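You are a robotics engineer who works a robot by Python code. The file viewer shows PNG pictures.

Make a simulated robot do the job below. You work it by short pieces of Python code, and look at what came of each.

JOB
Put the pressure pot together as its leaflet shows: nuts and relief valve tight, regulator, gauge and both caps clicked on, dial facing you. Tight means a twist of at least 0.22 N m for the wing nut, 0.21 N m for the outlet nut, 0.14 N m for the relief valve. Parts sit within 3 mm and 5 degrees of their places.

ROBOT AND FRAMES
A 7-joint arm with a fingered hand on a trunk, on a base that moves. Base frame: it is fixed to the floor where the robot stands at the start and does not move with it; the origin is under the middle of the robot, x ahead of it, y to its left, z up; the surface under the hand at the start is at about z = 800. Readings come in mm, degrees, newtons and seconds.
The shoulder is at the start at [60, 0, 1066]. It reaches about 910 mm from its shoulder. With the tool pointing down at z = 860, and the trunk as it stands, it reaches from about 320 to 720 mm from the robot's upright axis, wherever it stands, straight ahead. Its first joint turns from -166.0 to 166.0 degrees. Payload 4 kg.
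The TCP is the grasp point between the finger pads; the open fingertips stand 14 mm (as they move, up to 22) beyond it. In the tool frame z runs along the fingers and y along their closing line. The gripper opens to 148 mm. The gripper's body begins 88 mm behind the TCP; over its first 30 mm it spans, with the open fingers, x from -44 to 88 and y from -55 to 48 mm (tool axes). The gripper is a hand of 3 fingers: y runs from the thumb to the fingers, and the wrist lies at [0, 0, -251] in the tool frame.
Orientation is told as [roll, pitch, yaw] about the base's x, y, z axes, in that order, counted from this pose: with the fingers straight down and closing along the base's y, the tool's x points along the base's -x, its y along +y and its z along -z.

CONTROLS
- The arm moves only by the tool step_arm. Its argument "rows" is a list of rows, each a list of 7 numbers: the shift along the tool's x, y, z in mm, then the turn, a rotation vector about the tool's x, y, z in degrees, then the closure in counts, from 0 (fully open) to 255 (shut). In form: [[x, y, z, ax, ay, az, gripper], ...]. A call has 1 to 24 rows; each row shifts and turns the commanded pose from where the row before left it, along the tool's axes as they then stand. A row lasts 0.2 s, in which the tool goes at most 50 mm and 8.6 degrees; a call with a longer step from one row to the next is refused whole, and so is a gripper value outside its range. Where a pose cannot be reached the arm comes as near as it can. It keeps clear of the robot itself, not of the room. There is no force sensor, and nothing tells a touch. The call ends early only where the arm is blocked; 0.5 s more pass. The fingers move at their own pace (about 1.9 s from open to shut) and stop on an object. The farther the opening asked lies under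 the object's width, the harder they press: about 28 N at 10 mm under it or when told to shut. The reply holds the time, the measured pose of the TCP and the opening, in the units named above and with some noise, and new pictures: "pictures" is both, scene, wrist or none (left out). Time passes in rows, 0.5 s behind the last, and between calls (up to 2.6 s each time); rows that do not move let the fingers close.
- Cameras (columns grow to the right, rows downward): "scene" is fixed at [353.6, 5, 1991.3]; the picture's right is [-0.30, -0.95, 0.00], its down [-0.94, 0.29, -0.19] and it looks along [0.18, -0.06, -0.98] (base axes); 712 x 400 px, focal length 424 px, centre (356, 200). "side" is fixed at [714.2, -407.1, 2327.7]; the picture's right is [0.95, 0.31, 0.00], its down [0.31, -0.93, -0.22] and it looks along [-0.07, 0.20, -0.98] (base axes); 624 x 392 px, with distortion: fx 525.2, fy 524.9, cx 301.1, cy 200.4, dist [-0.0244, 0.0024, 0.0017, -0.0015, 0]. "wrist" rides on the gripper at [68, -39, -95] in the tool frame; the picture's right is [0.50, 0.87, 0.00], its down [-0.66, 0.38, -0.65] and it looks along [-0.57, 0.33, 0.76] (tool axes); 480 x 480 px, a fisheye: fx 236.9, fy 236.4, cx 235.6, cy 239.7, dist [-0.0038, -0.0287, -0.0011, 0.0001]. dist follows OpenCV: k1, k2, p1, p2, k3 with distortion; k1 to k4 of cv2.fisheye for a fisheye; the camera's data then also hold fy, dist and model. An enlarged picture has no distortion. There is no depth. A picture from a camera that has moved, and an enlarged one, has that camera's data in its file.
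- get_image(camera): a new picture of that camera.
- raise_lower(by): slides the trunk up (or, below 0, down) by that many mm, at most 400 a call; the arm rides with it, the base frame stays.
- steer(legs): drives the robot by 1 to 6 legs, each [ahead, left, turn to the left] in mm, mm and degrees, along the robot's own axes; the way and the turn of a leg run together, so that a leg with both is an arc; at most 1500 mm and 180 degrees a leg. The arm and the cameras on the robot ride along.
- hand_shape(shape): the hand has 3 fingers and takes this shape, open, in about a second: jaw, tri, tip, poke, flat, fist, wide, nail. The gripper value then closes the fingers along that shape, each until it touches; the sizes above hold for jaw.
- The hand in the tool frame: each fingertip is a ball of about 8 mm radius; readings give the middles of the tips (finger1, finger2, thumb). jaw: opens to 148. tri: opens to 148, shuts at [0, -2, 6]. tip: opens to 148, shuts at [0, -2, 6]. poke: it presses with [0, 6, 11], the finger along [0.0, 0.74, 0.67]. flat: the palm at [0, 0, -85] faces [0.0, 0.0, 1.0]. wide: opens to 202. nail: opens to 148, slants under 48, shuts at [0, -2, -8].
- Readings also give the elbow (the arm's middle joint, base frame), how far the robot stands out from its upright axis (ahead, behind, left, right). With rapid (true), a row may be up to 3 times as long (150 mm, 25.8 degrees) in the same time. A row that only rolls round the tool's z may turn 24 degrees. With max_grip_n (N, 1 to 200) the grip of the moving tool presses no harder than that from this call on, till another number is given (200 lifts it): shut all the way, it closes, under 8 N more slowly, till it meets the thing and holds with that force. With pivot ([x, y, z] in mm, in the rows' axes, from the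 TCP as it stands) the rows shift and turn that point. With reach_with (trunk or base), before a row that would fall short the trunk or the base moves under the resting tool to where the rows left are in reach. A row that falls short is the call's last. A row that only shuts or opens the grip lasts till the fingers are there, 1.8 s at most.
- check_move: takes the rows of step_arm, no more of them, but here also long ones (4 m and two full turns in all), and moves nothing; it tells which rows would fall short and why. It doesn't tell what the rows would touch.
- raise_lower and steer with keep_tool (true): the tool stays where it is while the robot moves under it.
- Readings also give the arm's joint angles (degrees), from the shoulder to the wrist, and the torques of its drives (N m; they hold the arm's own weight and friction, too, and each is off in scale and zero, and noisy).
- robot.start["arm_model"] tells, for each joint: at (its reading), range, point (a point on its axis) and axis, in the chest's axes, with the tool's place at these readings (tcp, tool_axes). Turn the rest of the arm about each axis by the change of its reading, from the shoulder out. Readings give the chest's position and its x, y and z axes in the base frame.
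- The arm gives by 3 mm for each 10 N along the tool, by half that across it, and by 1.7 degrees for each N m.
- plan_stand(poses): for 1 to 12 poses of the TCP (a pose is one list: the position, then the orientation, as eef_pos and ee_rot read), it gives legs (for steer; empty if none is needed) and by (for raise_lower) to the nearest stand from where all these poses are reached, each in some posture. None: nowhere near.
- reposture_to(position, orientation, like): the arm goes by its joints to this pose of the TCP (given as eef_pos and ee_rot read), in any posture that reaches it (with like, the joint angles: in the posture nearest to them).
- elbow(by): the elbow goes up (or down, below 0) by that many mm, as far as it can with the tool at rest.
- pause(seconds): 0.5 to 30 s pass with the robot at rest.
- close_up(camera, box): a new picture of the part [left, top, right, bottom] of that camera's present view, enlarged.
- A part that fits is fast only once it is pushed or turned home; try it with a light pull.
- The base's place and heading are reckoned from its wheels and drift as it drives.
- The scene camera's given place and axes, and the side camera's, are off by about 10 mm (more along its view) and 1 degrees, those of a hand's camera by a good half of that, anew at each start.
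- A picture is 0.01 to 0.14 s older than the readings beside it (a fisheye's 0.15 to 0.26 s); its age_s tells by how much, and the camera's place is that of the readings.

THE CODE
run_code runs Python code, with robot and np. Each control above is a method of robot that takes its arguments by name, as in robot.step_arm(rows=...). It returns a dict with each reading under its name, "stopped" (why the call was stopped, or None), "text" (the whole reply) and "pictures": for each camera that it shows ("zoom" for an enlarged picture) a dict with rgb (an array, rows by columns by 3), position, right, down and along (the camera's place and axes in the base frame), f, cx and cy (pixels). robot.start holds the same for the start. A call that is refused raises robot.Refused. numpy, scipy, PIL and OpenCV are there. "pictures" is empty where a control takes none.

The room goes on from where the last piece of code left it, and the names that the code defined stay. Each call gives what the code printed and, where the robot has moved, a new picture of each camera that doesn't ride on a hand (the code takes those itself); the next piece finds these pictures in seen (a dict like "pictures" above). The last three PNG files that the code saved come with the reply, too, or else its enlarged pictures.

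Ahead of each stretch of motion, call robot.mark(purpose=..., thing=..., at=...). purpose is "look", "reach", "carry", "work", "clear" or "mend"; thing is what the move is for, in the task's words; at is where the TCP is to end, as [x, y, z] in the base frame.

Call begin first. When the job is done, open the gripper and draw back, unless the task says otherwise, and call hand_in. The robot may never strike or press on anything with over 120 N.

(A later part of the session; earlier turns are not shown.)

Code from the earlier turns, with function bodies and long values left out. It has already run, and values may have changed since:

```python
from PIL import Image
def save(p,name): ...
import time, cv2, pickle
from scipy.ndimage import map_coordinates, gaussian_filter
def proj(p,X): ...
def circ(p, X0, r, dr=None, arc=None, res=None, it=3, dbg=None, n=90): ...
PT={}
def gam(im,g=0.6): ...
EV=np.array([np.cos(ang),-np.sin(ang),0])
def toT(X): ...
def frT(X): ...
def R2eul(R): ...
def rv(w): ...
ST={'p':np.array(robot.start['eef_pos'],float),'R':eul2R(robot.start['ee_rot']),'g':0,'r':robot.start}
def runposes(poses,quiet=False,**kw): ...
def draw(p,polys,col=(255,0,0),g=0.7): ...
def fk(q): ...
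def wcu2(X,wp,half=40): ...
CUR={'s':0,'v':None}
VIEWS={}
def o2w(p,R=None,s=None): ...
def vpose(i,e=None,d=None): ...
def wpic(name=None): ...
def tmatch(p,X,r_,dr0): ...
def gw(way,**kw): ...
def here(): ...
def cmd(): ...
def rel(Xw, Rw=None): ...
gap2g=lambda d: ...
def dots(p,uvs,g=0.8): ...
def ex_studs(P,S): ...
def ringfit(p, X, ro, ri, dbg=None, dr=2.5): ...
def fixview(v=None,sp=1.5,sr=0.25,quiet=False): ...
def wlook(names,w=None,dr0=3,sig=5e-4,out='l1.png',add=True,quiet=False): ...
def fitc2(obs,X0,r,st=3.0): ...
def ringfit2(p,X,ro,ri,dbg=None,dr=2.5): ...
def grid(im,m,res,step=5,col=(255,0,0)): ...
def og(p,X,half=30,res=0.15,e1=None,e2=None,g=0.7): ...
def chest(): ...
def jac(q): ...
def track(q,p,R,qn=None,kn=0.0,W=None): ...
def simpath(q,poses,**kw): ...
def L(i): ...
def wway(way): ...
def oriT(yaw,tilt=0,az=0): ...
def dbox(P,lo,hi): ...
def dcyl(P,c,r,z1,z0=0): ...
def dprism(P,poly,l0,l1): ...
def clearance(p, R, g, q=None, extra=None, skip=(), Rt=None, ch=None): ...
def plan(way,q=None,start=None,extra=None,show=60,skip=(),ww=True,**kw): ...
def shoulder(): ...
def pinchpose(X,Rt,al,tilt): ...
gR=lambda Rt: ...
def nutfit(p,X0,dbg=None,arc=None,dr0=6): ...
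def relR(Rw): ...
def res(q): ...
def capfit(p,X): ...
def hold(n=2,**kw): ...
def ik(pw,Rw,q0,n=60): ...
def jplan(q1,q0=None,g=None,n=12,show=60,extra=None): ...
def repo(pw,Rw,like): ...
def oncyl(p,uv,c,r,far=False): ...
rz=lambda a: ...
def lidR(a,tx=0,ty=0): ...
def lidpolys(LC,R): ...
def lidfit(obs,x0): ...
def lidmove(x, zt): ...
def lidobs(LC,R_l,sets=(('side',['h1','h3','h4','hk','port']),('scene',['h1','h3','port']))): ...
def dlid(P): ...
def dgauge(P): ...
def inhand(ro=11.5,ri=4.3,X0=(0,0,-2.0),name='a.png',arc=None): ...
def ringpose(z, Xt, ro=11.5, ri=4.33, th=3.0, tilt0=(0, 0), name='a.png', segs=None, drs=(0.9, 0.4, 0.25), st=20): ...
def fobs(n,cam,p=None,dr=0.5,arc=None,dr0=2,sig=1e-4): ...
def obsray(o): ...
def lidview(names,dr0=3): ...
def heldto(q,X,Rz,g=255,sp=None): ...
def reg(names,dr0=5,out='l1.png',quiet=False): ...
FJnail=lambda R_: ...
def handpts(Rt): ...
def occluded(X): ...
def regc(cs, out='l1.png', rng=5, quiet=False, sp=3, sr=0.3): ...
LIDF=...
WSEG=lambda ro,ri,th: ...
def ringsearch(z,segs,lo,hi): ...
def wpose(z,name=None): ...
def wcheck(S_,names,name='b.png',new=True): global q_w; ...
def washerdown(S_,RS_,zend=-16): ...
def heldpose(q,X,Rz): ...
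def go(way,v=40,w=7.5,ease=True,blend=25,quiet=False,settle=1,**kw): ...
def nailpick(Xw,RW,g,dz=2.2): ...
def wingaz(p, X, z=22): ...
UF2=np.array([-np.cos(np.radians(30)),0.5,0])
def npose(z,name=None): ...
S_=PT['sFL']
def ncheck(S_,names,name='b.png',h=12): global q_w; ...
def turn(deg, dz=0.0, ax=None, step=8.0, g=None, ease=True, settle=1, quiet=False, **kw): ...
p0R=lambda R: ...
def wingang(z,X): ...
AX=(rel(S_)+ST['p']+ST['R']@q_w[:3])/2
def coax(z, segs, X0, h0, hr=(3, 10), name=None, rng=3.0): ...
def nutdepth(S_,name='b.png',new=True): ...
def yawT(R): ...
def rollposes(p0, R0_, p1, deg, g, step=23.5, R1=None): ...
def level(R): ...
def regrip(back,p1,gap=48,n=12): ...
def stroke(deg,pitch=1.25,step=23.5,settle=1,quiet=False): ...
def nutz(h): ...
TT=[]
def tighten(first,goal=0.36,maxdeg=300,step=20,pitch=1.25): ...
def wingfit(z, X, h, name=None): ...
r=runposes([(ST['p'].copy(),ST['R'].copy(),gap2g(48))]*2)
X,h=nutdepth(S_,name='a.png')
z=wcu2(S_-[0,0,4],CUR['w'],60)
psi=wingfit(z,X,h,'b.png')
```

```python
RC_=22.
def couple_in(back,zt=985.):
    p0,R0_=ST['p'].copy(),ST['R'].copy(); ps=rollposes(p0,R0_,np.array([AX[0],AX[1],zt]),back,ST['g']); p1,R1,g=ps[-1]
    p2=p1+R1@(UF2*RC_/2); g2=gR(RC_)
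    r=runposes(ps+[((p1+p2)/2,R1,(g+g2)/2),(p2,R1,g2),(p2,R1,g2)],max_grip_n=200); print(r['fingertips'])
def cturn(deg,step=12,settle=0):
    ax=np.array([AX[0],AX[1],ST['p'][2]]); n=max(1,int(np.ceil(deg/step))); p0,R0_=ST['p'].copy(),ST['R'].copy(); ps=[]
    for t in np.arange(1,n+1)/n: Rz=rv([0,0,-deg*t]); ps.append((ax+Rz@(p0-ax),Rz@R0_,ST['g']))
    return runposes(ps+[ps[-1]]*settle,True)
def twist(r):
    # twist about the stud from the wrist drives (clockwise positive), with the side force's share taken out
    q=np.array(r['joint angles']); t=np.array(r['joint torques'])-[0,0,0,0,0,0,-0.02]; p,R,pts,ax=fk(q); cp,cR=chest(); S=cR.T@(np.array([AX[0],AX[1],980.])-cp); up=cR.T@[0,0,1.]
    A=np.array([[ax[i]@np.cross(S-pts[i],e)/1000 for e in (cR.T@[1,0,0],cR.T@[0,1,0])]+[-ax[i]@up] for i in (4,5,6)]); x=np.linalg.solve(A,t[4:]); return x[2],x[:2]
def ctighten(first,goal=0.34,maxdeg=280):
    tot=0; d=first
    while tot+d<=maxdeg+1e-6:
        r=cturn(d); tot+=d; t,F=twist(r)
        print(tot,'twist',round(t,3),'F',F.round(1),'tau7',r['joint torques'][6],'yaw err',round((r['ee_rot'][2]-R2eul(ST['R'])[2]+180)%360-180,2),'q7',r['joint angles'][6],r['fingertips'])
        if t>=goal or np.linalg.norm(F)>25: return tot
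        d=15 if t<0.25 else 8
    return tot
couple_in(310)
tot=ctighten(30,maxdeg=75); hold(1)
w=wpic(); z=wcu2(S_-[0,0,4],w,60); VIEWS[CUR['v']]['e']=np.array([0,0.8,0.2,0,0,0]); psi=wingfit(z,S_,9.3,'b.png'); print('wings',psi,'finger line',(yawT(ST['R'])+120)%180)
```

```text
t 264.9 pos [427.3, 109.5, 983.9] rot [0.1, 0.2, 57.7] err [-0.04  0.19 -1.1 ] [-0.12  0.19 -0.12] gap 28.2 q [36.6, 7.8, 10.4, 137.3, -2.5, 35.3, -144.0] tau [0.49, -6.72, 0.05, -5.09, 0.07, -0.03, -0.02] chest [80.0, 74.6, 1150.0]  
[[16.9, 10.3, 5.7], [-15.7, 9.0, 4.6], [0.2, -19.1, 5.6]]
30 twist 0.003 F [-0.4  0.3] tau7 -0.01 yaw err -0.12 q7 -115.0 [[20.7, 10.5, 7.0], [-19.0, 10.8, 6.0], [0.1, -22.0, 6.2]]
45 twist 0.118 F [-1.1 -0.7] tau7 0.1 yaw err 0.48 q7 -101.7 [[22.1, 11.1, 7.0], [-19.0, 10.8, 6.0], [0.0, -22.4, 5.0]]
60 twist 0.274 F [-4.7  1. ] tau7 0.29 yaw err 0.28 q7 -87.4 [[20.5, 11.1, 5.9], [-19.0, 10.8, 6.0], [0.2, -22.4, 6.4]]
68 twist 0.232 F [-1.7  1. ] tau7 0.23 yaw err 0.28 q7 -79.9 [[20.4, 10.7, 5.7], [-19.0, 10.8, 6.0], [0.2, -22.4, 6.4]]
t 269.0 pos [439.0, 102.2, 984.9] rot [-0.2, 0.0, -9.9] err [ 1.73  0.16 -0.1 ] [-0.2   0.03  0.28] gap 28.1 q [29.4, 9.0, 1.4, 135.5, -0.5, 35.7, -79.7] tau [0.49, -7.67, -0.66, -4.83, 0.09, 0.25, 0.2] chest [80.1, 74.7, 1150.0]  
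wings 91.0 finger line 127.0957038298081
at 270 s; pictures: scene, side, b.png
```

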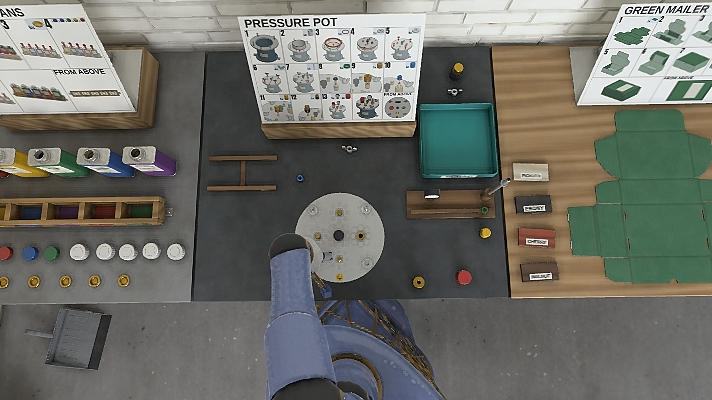

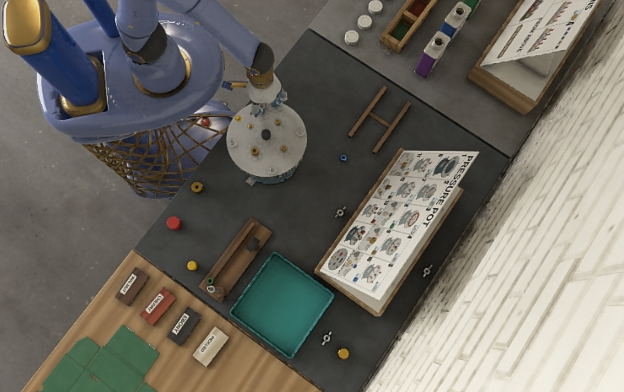

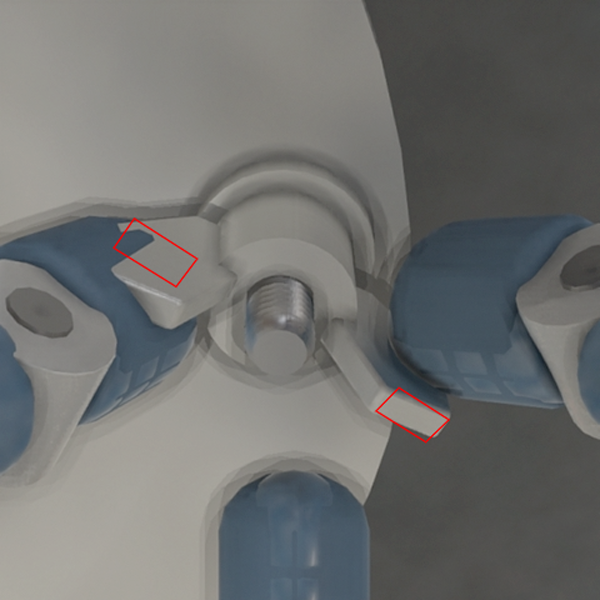

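```python
def ctighten(first,goal=0.34,maxdeg=280,st=(15,10)):
    tot=0; d=first; T=[]
    while tot+d<=maxdeg+1e-6:
        r=cturn(d); tot+=d; t,F=twist(r); T.append(t)
        print(tot,'twist',round(t,3),'F',F.round(1),'tau7',r['joint torques'][6],'yaw err',round((r['ee_rot'][2]-R2eul(ST['R'])[2]+180)%360-180,2),'q7',r['joint angles'][6],r['fingertips'])
        if t>=goal or np.linalg.norm(F)>25: return tot
        d=st[0] if t<0.25 else st[1]
    return tot
tot=ctighten(12,maxdeg=45,goal=0.36); r=hold(1); print(twist(r))
w=wpic(); z=wcu2(S_-[0,0,4],w,60); Image.fromarray(cv2.resize(gam(z['rgb'],.7),(700,700),interpolation=cv2.INTER_CUBIC)).save('b.png')
```

```text
Traceback (most recent call last):
  File "code162", line 9, in <module>
    tot=ctighten(12,maxdeg=45,goal=0.36); r=hold(1); print(twist(r))
  File "code162", line 4, in ctighten
    r=cturn(d); tot+=d; t,F=twist(r); T.append(t)
  File "code161", line 9, in cturn
    return runposes(ps+[ps[-1]]*settle,True)
  File "code19", line 46, in runposes
    ch=poses[i:i+24]; r=robot.step_arm(rows=poses2rows(ch),**kw)
                        ~~~~~~~~~~~~~~^^^^^^^^^^^^^^^^^^^^^^^^^^
Refused: row 1 steps farther than a row can; nothing moved
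at 270 s; pictures: scene, side
```

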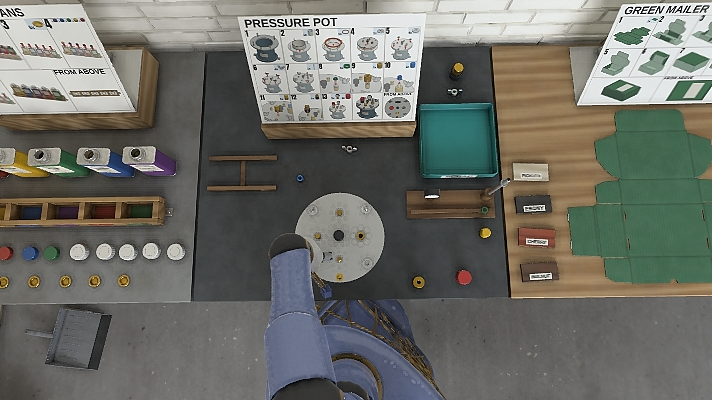

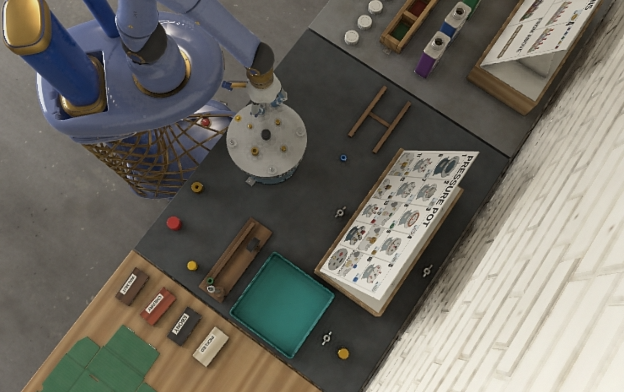

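```python
def cturn(deg,step=8.4,settle=0):
    ax=np.array([AX[0],AX[1],ST['p'][2]]); n=max(1,int(np.ceil(deg/step))); p0,R0_=ST['p'].copy(),ST['R'].copy(); ps=[]
    for t in np.arange(1,n+1)/n: Rz=rv([0,0,-deg*t]); ps.append((ax+Rz@(p0-ax),Rz@R0_,ST['g']))
    return runposes(ps+[ps[-1]]*settle,True)
tot=ctighten(15,maxdeg=46,goal=0.36); r=hold(1); print(twist(r))
w=wpic(); z=wcu2(S_-[0,0,4],w,60); Image.fromarray(cv2.resize(gam(z['rgb'],.7),(700,700),interpolation=cv2.INTER_CUBIC)).save('b.png')
```

```text
15 twist 0.265 F [-4.6  3.9] tau7 0.3 yaw err 0.48 q7 -65.9 [[21.1, 11.5, 5.6], [-19.0, 10.8, 6.0], [-0.2, -21.4, 6.4]]
25 twist 0.375 F [-5.8  5.2] tau7 0.42 yaw err 0.68 q7 -57.5 [[21.5, 10.4, 6.6], [-19.0, 10.8, 6.0], [0.3, -22.4, 5.6]]
t 272.7 pos [439.5, 95.6, 984.2] rot [0.0, 0.2, -34.4] err [ 1.62 -1.72 -0.8 ] [0.11 0.16 0.78] gap 28.9 q [27.1, 9.2, -2.1, 135.0, 0.6, 35.9, -57.5] tau [0.02, -6.78, -0.05, -2.46, 0.96, 1.37, 0.48] chest [79.8, 75.3, 1149.8]  
(np.float64(0.4514724905668228), array([-5.25,  3.86]))
at 273 s; pictures: scene, side, b.png
```

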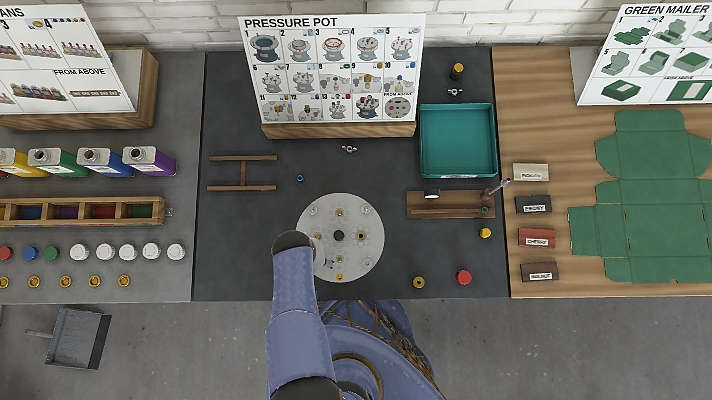

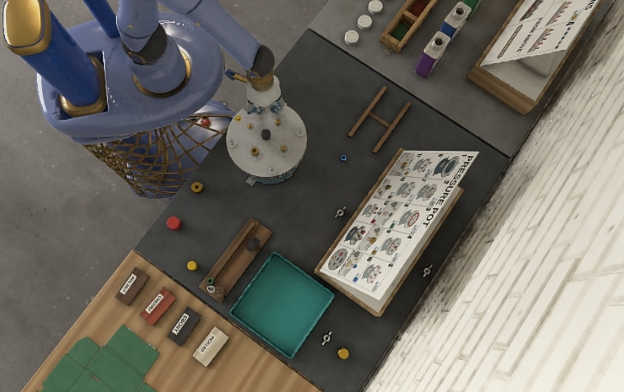

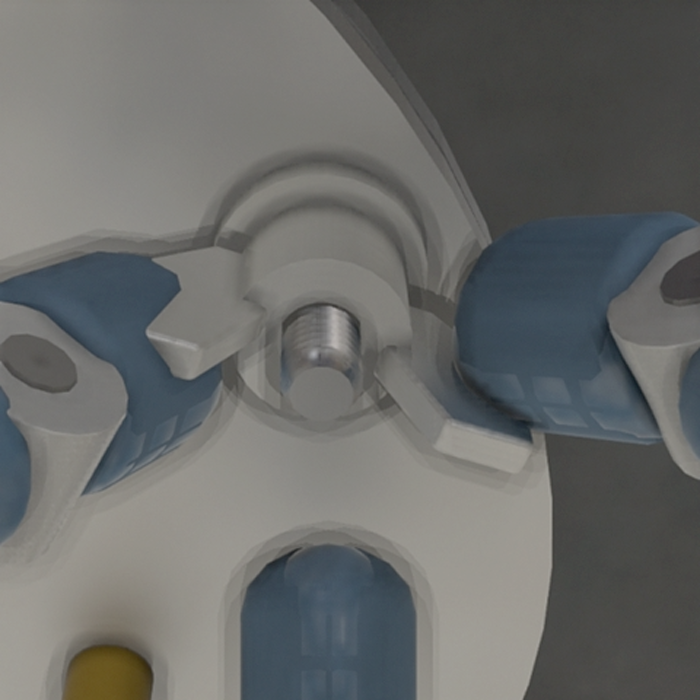

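```python
robot.mark(purpose='clear',thing='wing nut',at=[float(v) for v in cmd()[0]+[0,0,45]])
def backoff(deg=22,up=10):
    ax=np.array([AX[0],AX[1],ST['p'][2]]); Rz=rv([0,0,deg]); return o2w(ax+Rz@(ST['p']-ax)+[0,0,up],Rz@ST['R'])
Pb,Rb=backoff(22,2); N=PT['n1']; RN=oriT(24,11,0); RN0=oriT(24); g=gap2g(29)
C=N+EV*2.0; C[2]=815.0; Pg=C-RN@[0,0,6]
way=[(Pb,Rb,ST['g'],10),(Pb+[0,0,45],Rb,g,25),(frT([560,190,1045]),oriT(18,5,0),g),(frT([665,140,970]),RN,g),(Pg+[0,0,70]-EV*12,RN,g,30),(Pg+[0,0,28]-EV*3,RN,g,12)]
plan(way+[(Pg,RN,g),(C-EV*17+[0,0,1.8],RN0,gap2g(24))],v=45,show=30)
print(gw(way,check=True))
```

```text
rows 22 q end [  43.   69.   -7.   58.    8.   53. -119.] qmin [  26.    4.   -7.   58.    0.   35. -120.] qmax [ 43.  69.  -1. 136.   8.  53. -60.] {'table': (4.5, 'f1tip', 21), 'box': (6.3, 'f2link', 19), 'tent': (17.8, 'f2link', 18), 'pot': (10.0, 'f2tip', 0), 'studs': (6.4, 'thtip', 0)}
every row is in reach
fingertips at the last pose, as now bent (base frame): [[701.0, -79.0, 838.0], [740.0, -74.0, 845.0], [725.0, -108.0, 844.0]]
at 273 s; pictures: scene, side
```

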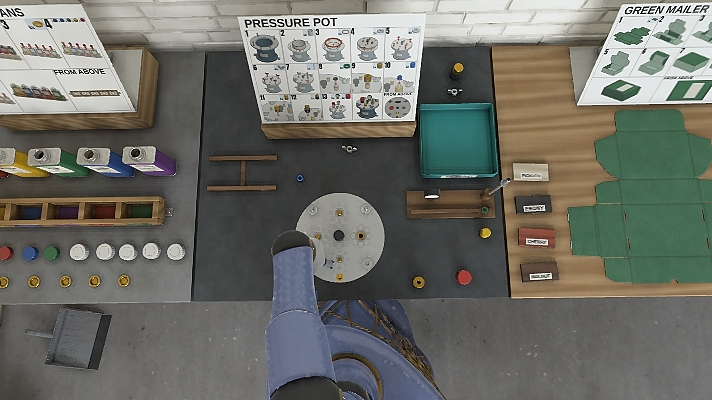

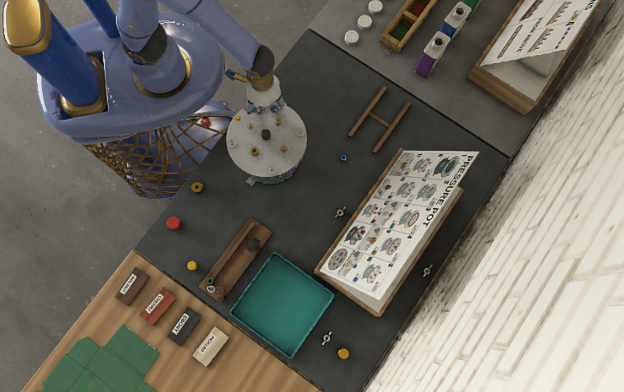

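```python
robot.mark(purpose='reach',thing='wing nut',at=[float(v) for v in Pg])
gw(way,v=45,blend=20)
w=wpic(); save(w,'a.png'); print(ST['r']['fingertips'])
regc([(N,4.3),(N,8.9,[-25,15]),(N,8.9,[150,195]),(N-[0,0,12],9,[-25,15])],rng=3,sp=1.2)
```

```text
t 277.1 pos [721.2, -87.2, 848.7] rot [-4.6, -9.9, 7.1] err [-0.75  0.23 -0.19] [-0.09  0.13 -0.03] gap 29.5 q [47.3, 60.0, 2.5, 72.7, -3.4, 36.5, -112.5] tau [0.29, -16.75, 0.23, -6.25, -0.02, -0.32, 0.01] chest [79.4, 75.4, 1150.2]  
[[18.5, 10.3, 6.3], [-19.0, 10.8, 6.0], [-0.3, -22.9, 6.5]]
view err [-0.54  1.34  0.01  0.02  0.01  0.  ] actual-cmd [-1.3   1.57 -0.18] [(4.3, 47, -0.0, 0.02)]
at 277 s; pictures: scene, side, a.png, l1.png
```

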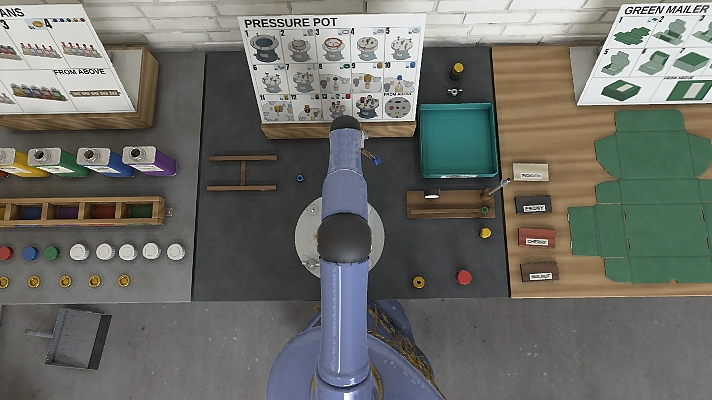

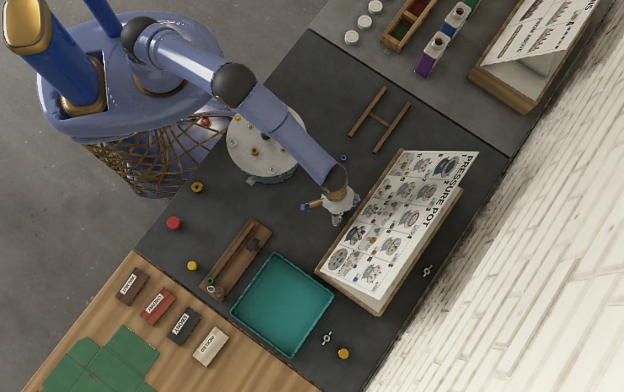

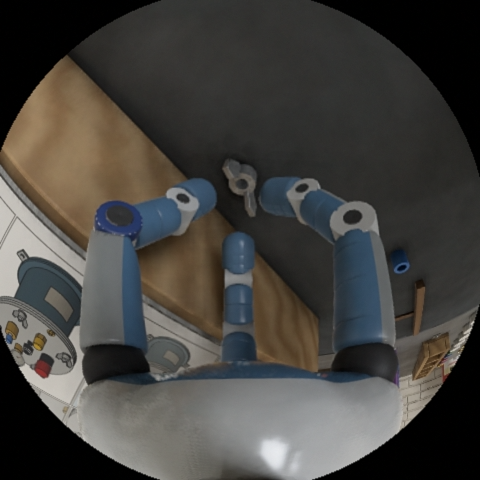

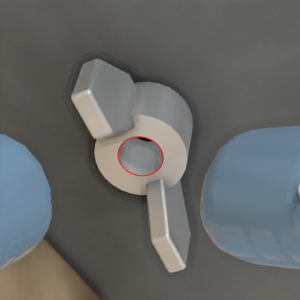

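```python
Pe=C-EV*17; Pe[2]=816.9; g2=gap2g(24)
way=[(rel(Pg+[0,0,10]),relR(RN),g,8),(rel(Pg),relR(RN),g2,4),(rel(Pg-EV*6+[0,0,-0.6]),relR(oriT(23,8,0)),g2,4),(rel(Pe),relR(oriT(21)),g2,4)]
r=go(way,v=5,w=3,blend=2); print(r['fingertips'])
w=wpic(); VIEWS[CUR['v']]['e']=VIEWS[CUR['v']-1]['e'].copy(); z=wcu2(vpose(CUR['v'])[0]-[0,0,6],w,50); Image.fromarray(cv2.resize(gam(z['rgb'],.7),(700,700),interpolation=cv2.INTER_CUBIC)).save('b.png')
P,R=vpose(CUR['v']); X=tmatch(z,np.array([P[0],P[1],N[2]]),4.3,6); c,rr,e=circ(z,X,4.3,dr=0.6); print(R.T@(c-P),rr,e,toT(c))
```

```text
t 279.6 pos [710.8, -84.2, 817.3] rot [0.1, -0.1, 3.6] err [-0.18  0.98  0.22] [ 0.03  0.04 -0.16] gap 23.8 q [47.1, 69.8, 2.3, 57.2, -2.6, 53.1, -110.3] tau [0.2, -17.44, 0.19, -6.83, -0.06, 0.01, -0.02] chest [79.5, 75.4, 1150.2]  
[[16.7, 10.5, 6.1], [-18.6, 10.4, 6.1], [-0.3, -19.9, 6.0]]
[-2.02  1.37  7.18] 4.359174855352492 0.019746933367521362 [706.05 136.81 810.14]
at 280 s; pictures: scene, side, b.png
```

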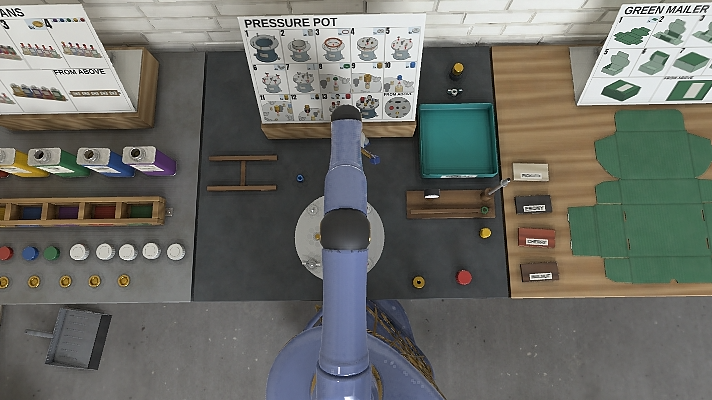

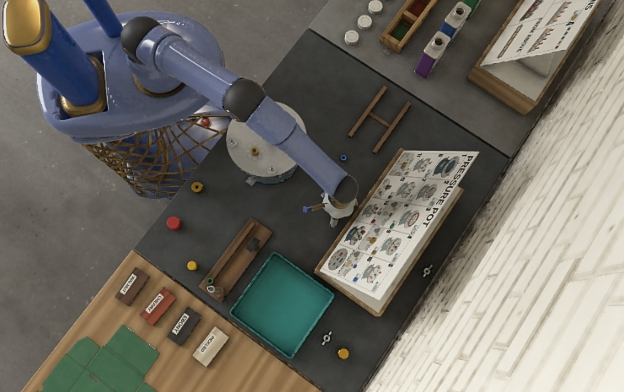

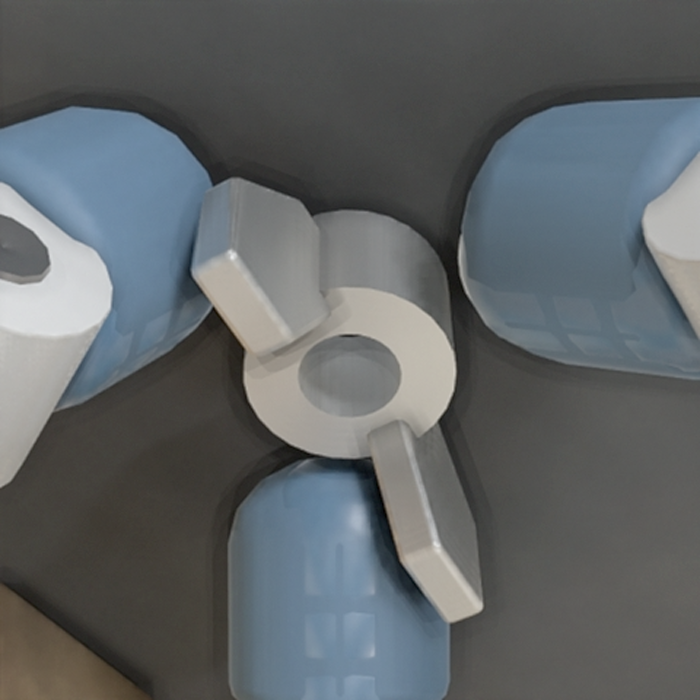

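```python
p1=ST['p']-[0,0,0.7]+ST['R']@np.array([-1.2,0,0])
r=runposes([(p1,ST['R'].copy(),ST['g']),(p1,ST['R'].copy(),255),(p1,ST['R'].copy(),255)],max_grip_n=8); print(r['fingertips'])
S_=PT['sFR']; Pc,Rc=cmd()
robot.mark(purpose='carry',thing='wing nut',at=[float(v) for v in S_+[0,0,2]])
r=gw([(Pc+[0,0,30]-EV*4,Rc,255,10)],v=10); print(r['fingertips'])
NSEG=[(4.3,0,0,360),(9,0,-5,35),(9,12,-5,28),(9,0,110,170),(9,0,-110,-70)]
w=wpic(); z=wcu2(vpose(CUR['v'])[0]-[0,0,8],w,42); q_w=npose(z,'b.png')
```

```text
t 280.9 pos [711.7, -85.9, 816.0] rot [0.1, -0.1, 3.6] err [-0.47 -0.79 -0.38] [ 0.03  0.04 -0.16] gap 12.6 q [47.1, 70.1, 2.3, 56.7, -2.6, 53.3, -110.4] tau [0.34, -17.33, 0.2, -6.97, -0.02, -0.06, -0.01] chest [79.5, 75.4, 1150.1]  
[[13.6, 7.2, 7.0], [-13.4, 6.0, 7.5], [-0.2, -12.7, 5.2]]
t 282.2 pos [707.2, -82.3, 845.3] rot [0.0, -0.2, 3.6] err [-1.15  1.62 -1.08] [-0.06 -0.06 -0.16] gap 12.2 q [47.1, 65.6, 2.5, 60.3, -2.7, 54.1, -110.2] tau [0.46, -17.04, 0.16, -6.93, -0.01, 0.1, -0.05] chest [79.4, 75.5, 1150.2]  
[[12.1, 7.0, 5.9], [-13.4, 6.0, 7.5], [-0.2, -12.7, 5.2]]
ring in tool [-0.27  1.17  4.86  0.83 -1.58] e 0.032
at 282 s; pictures: scene, side, b.png
```

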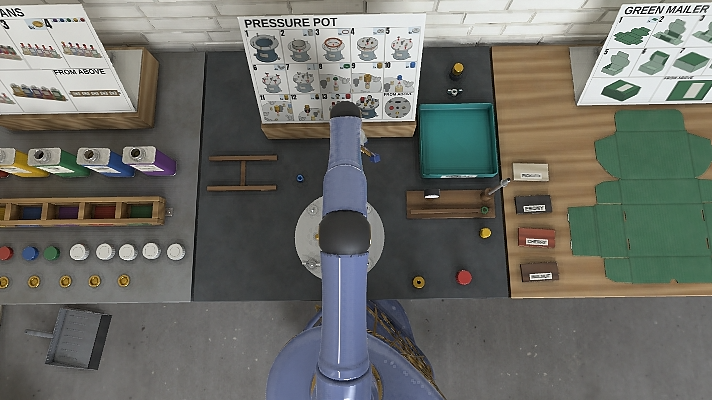

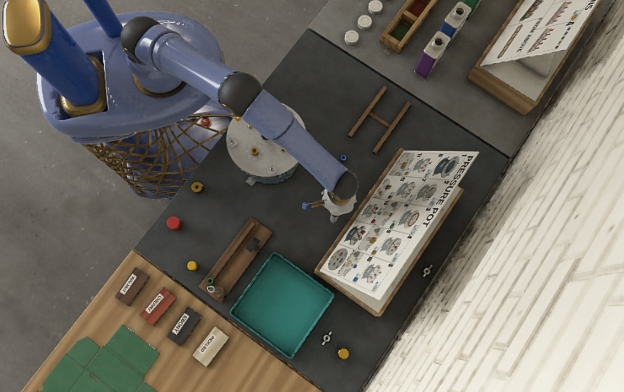

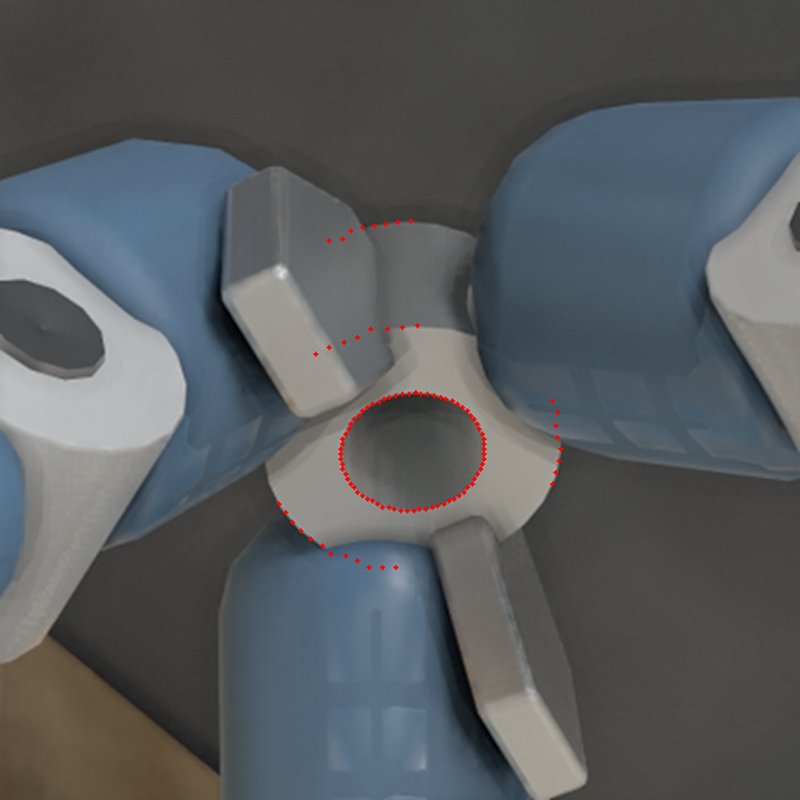

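```python
NSEG=[(4.3,0,0,360),(9,0,-22,5),(9,12,-20,5),(9,0,100,135),(9,0,-130,-85)]; KT=0
RS_=oriT(60); Ph,Rh=heldpose(q_w,S_+[0,0,12+10],RS_)
way=[(Pc+[0,0,140]-EV*35,oriT(28),255,35),(frT([575,105,1032]),oriT(40),255),(Ph+[0,0,25],Rh,255),(Ph,Rh,255,10)]
plan(way,v=40,show=30)
r=gw(way,v=40); print(r['fingertips'])
LIDF['wFR']=(PT['sFR']-[0,0,21.2],11.5,[-100,100])
d=ncheck(S_,['P','Po','sBL','sFL','sBR','rim','Y','wFR'])
```

```text
rows 15 q end [  56.    2.    1.  137.   -0.   41. -160.] qmin [  47.    0.    1.   63.   -3.   41. -160.] qmax [  58.   63.    5.  137.   -0.   58. -112.] {'box': (24.0, 'f2link', 0), 'tent': (29.4, 'f2link', 0), 'studs': (13.1, 'f2tip', 14)}
t 285.9 pos [387.5, -30.1, 1012.1] rot [0.0, 0.1, 42.9] err [-0.62  0.21 -0.28] [-0.07  0.07  0.18] gap 12.2 q [62.7, 2.5, 7.4, 137.1, -0.6, 40.6, -159.8] tau [0.34, -6.56, -0.11, -5.82, 0.0, 0.01, -0.02] chest [78.9, 75.6, 1151.6]  
[[12.1, 7.0, 5.9], [-13.4, 6.9, 5.8], [0.3, -11.1, 5.0]]
view err [-0.4   0.01  0.51  0.45 -0.   -0.05] actual-cmd [-1.02  0.22  0.23] [(3.0, 47, -0.07, 0.09), (110, 98, -0.07, 0.46), (9.55, 47, 0.11, 0.13), (11.5, 26, -0.09, 0.21)]
ring in tool [-0.7   1.9   4.9   1.74 -0.97] e 0.052
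top - stud [-1.21  1.09 22.2 ] bottom - stud [-0.82  1.04 10.21] axis [ 1.83 -0.23]
at 286 s; pictures: scene, side, l1.png, b.png
```

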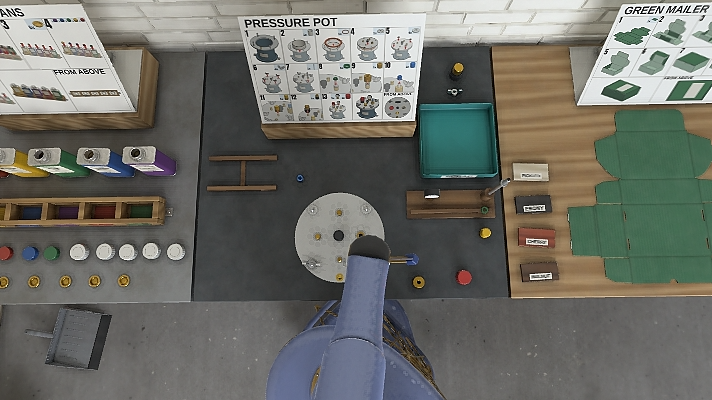

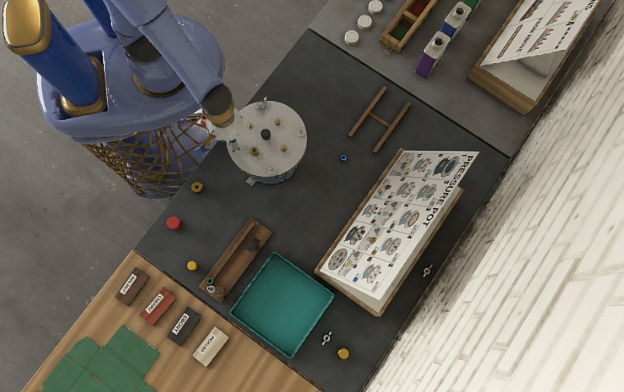

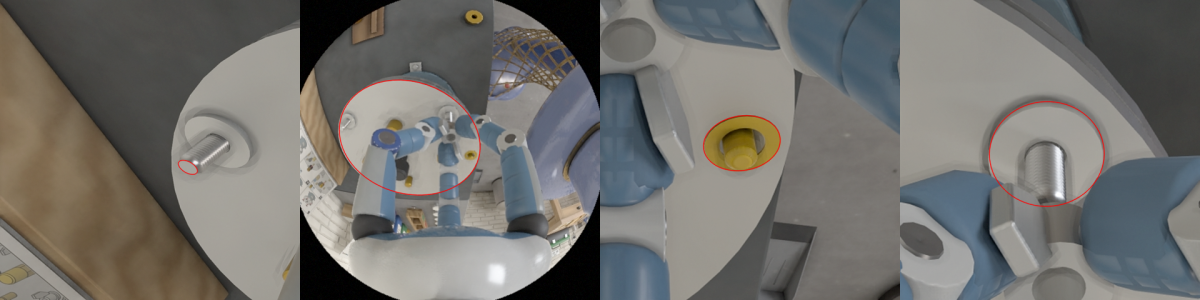

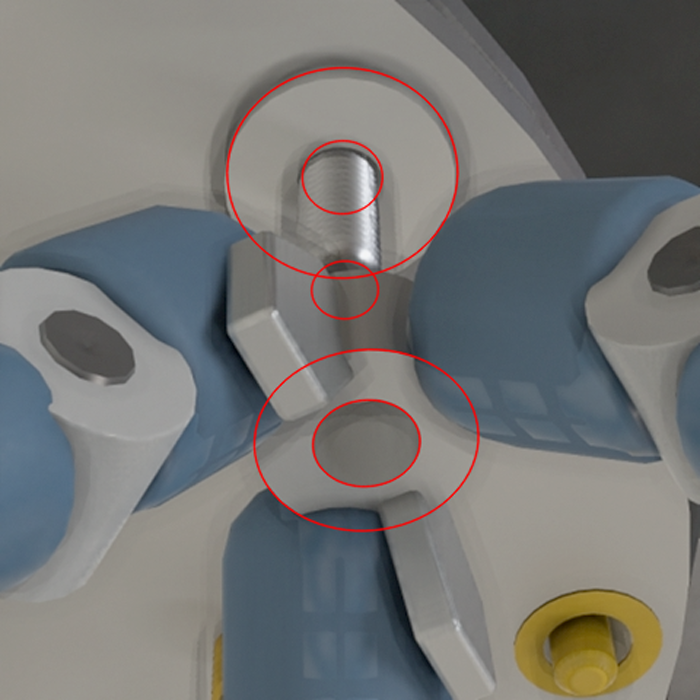

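```python
WS_=[(11.5,-21.2,0,-110,110),(11.5,-24.2,0,-50,50),(4.33,-21.2,0,-70,70)]
z=wcu2(S_-[0,0,18],CUR['w'],35); Xs,_=coax(z,WS_,S_,0,hr=(0,0.01),name='b.png',rng=2); print(Xs-S_)
```

```text
[ 0.59  1.24 -0.57]
at 286 s; pictures: b.png
```

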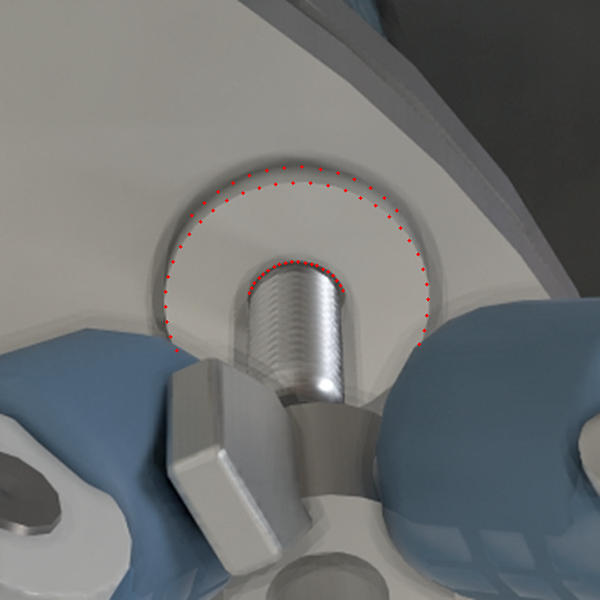

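```python
Xs=S_+[0.45,1.1,-0.3]
def nutdown(Xs,RS_,tb=np.zeros(3)):
    global AX
    r=go([heldto(q_w,Xs-tb+[0,0,12+3],RS_,sp=5),heldto(q_w,Xs-tb+[0,0,12-4],RS_,sp=2.5)],v=4,blend=1,settle=0); e=np.array(r['eef_pos'])-ST['p']
    AX=rel(Xs)
    if e[2]>1.8: return False
    r=go([heldto(q_w,Xs+[0,0,12-12],RS_,sp=5),heldto(q_w,Xs+[0,0,12-17.6],RS_,sp=3)],v=4,blend=1); print(r['fingertips']); return True
ok=nutdown(Xs,RS_,np.array([0.39,-0.05,0]))
X,h=nutdepth(S_); print(AX, ST['p']+ST['R']@q_w[:3])
```

```text
t 287.6 pos [389.0, -29.2, 998.4] rot [-0.3, 0.2, 42.6] err [-0.38  1.02  0.51] [0.02 0.01 0.  ] gap 12.2 q [62.1, 4.7, 7.4, 138.0, -1.6, 37.2, -158.1] tau [-0.62, -6.21, 0.85, -4.66, 0.59, 0.11, -0.01] chest [78.8, 75.3, 1151.6]  
t 289.3 pos [388.1, -30.8, 986.4] rot [-0.2, 0.2, 42.6] err [-1.67 -0.53  2.11] [ 0.1   0.08 -0.  ] gap 12.4 q [62.0, 6.7, 7.2, 138.6, -2.1, 34.7, -157.7] tau [-0.84, -5.94, 1.47, -4.22, 0.77, -0.09, -0.03] chest [78.6, 75.3, 1151.7]  
[[12.1, 7.0, 5.9], [-12.1, 7.1, 5.7], [-0.1, -13.1, 5.9]]
stud in view [ 0.07 -0.09  0.37] stands out 4.14 gap to washer 5.06
[388.99 -28.4  984.98] [389.   -28.43 979.37]
at 289 s; pictures: scene, side, b.png
```

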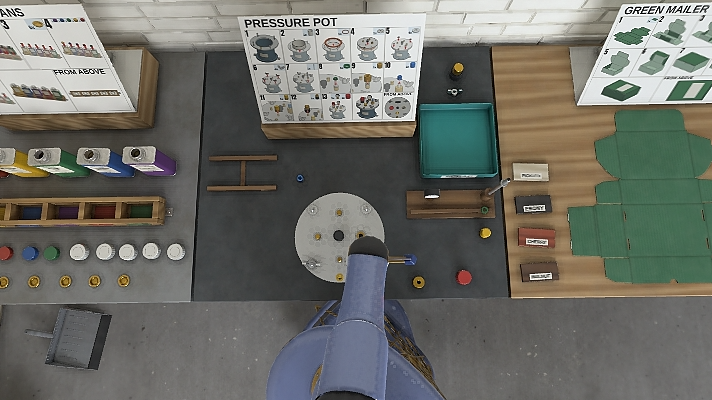

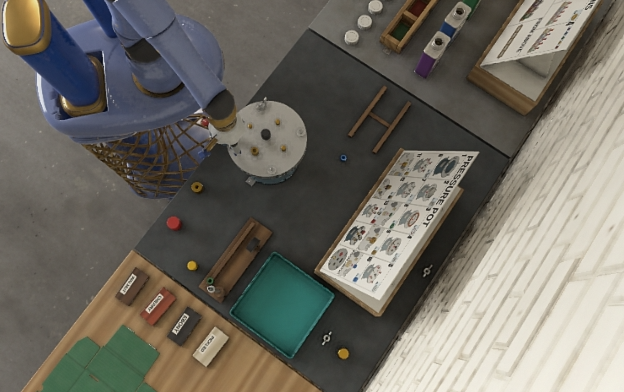

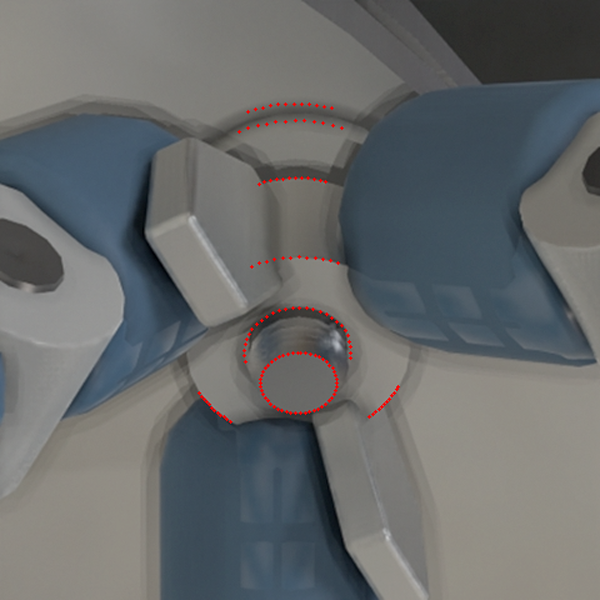

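```python
def stroke(deg,pitch=1.25,step=23.5,settle=1,quiet=False,about=True):
    p0=ST['p'].copy(); R0_=ST['R'].copy(); ps=rollposes(p0,R0_,p0-[0,0,pitch*deg/360],-deg,ST['g'],step); ax=np.array([AX[0],AX[1],0]); o=(p0-ax)*[1,1,0]
    ps=[(ax+(R@R0_.T)@o+[0,0,p[2]],R,g) for p,R,g in ps]
    return runposes(ps+[ps[-1]]*settle,quiet)
robot.mark(purpose='work',thing='wing nut',at=[float(v) for v in cmd()[0]-[0,0,4]])
r=stroke(320,pitch=0.5); X,h=nutdepth(S_); TOT=320
if h>4.8:
    for k in range(3):
        regrip(300,[AX[0],AX[1],nutz(h)+0.6],n=7)
        r=stroke(300); TOT+=300; X,h=nutdepth(S_)
        if abs(r['joint torques'][6])>0.12: break
```

```text
t 292.7 pos [389.9, -29.5, 984.7] rot [-0.2, 0.0, 82.8] err [-0.89 -0.16  0.86] [0.22 0.1  0.2 ] gap 11.9 q [30.4, 7.4, -25.9, 138.5, 5.7, 34.8, 154.3] tau [-1.27, -5.96, 0.6, -4.93, 0.88, 0.16, -0.03] chest [78.8, 74.6, 1150.1]  
stud in view [-0.16  0.91 -0.73] stands out 5.38 gap to washer 3.82
t 298.4 pos [388.6, -27.7, 984.6] rot [0.1, 0.2, 22.7] err [-0.39  0.7  -0.02] [0.02 0.22 0.1 ] gap 23.9 q [57.2, 6.6, 2.3, 138.5, -0.6, 35.1, -139.0] tau [0.16, -6.29, -0.16, -5.41, -0.07, -0.08, 0.0] chest [79.1, 75.0, 1150.1]  
[[18.5, 8.9, 6.2], [-11.0, 7.7, 7.1], [0.2, -24.1, 5.9]]
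t 301.6 pos [387.2, -29.6, 984.2] rot [0.2, 0.1, 82.4] err [-1.79 -1.2   0.62] [-0.07  0.21 -0.2 ] gap 21.3 q [30.4, 7.4, -26.0, 138.8, 5.5, 34.9, 154.8] tau [-1.09, -6.91, 0.38, -5.98, 0.83, -0.69, -0.06] chest [78.6, 74.9, 1150.1]  
stud in view [ 0.16 -0.17 -0.29] stands out 6.31 gap to washer 2.89
t 307.9 pos [387.2, -27.4, 983.7] rot [0.2, -0.1, 22.5] err [-1.79  1.    0.01] [ 0.22 -0.02 -0.1 ] gap 18.4 q [57.0, 6.7, 1.8, 138.9, -0.1, 34.5, -139.8] tau [0.21, -7.5, 0.26, -6.54, 0.28, -0.55, -0.03] chest [78.8, 74.9, 1150.1]  
[[13.5, 8.2, 5.1], [-11.1, 8.9, 3.6], [-0.1, -15.9, 5.2]]
t 311.1 pos [387.2, -30.5, 983.3] rot [0.2, -0.2, 82.3] err [-1.79 -2.1   0.65] [ 0.22  0.17 -0.3 ] gap 17.9 q [29.1, 7.6, -27.6, 138.8, 6.2, 34.8, 154.0] tau [-2.82, -6.99, 2.39, -5.45, 1.73, 0.25, 0.03] chest [78.6, 74.1, 1149.7]  
stud in view [ 0.24  0.58 -0.3 ] stands out 7.32 gap to washer 1.88
t 317.7 pos [389.2, -28.2, 982.5] rot [0.2, -0.1, 22.6] err [ 0.21  0.2  -0.18] [ 0.22 -0.02  0.  ] gap 9.2 q [56.6, 6.9, 1.5, 138.8, 0.1, 34.4, -139.9] tau [0.27, -6.2, -0.01, -3.67, 0.01, 0.65, 0.03] chest [79.3, 74.9, 1149.7]  
[[12.9, 7.6, 5.5], [-10.6, 6.1, 5.9], [0.3, -15.2, 7.5]]
t 320.9 pos [388.8, -28.9, 982.2] rot [-0.2, -0.1, 82.6] err [-0.19 -0.5   0.56] [ 0.07 -0.21  0.  ] gap 7.3 q [26.6, 7.9, -29.9, 139.2, 7.2, 34.0, 152.9] tau [-0.92, -6.29, 0.08, -4.75, 0.51, -0.01, -0.03] chest [78.9, 74.8, 1150.6]  
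stud in view [ 1.69 -0.68  0.75] stands out 8.62 gap to washer 0.58
at 322 s; pictures: scene, side, b.png
```

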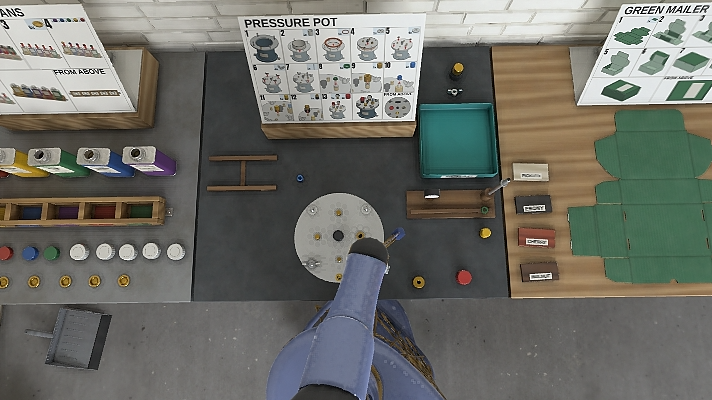

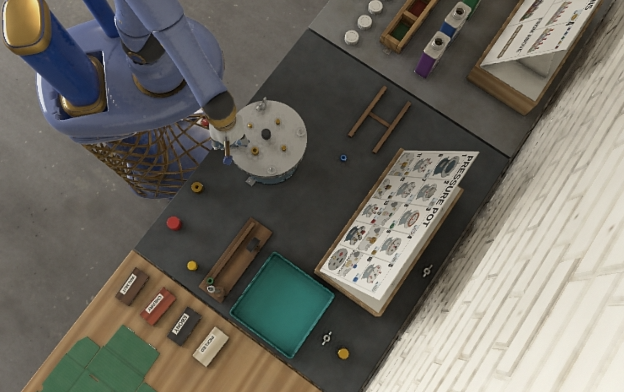

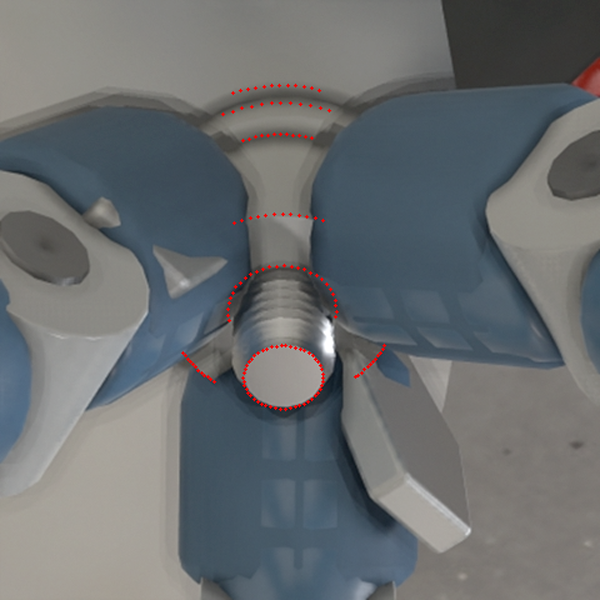

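```python
r=runposes([(ST['p'].copy(),ST['R'].copy(),gap2g(48))]*2); print(r['fingertips'])
X,h=nutdepth(S_,name='a.png'); z=wcu2(S_-[0,0,4],CUR['w'],60); psi=wingfit(z,X,h,'b.png'); print('wings',psi,'hand yaw',yawT(ST['R']))
```

```text
t 323.1 pos [388.7, -27.6, 982.2] rot [-0.2, -0.1, 82.6] err [-0.29  0.8   0.56] [ 0.07 -0.21  0.  ] gap 50.5 q [26.7, 8.0, -29.9, 139.1, 7.3, 34.0, 152.8] tau [0.36, -6.28, -0.62, -5.04, 0.02, 0.0, -0.03] chest [79.0, 75.0, 1150.6]  
[[27.2, 16.9, 5.8], [-27.5, 16.5, 5.1], [0.8, -32.0, 4.9]]
stud in view [ 0.19  1.54 -0.69] stands out 8.4 gap to washer 0.8
wings 171.0 hand yaw 99.87638328888288
at 323 s; pictures: scene, side, a.png, b.png
```

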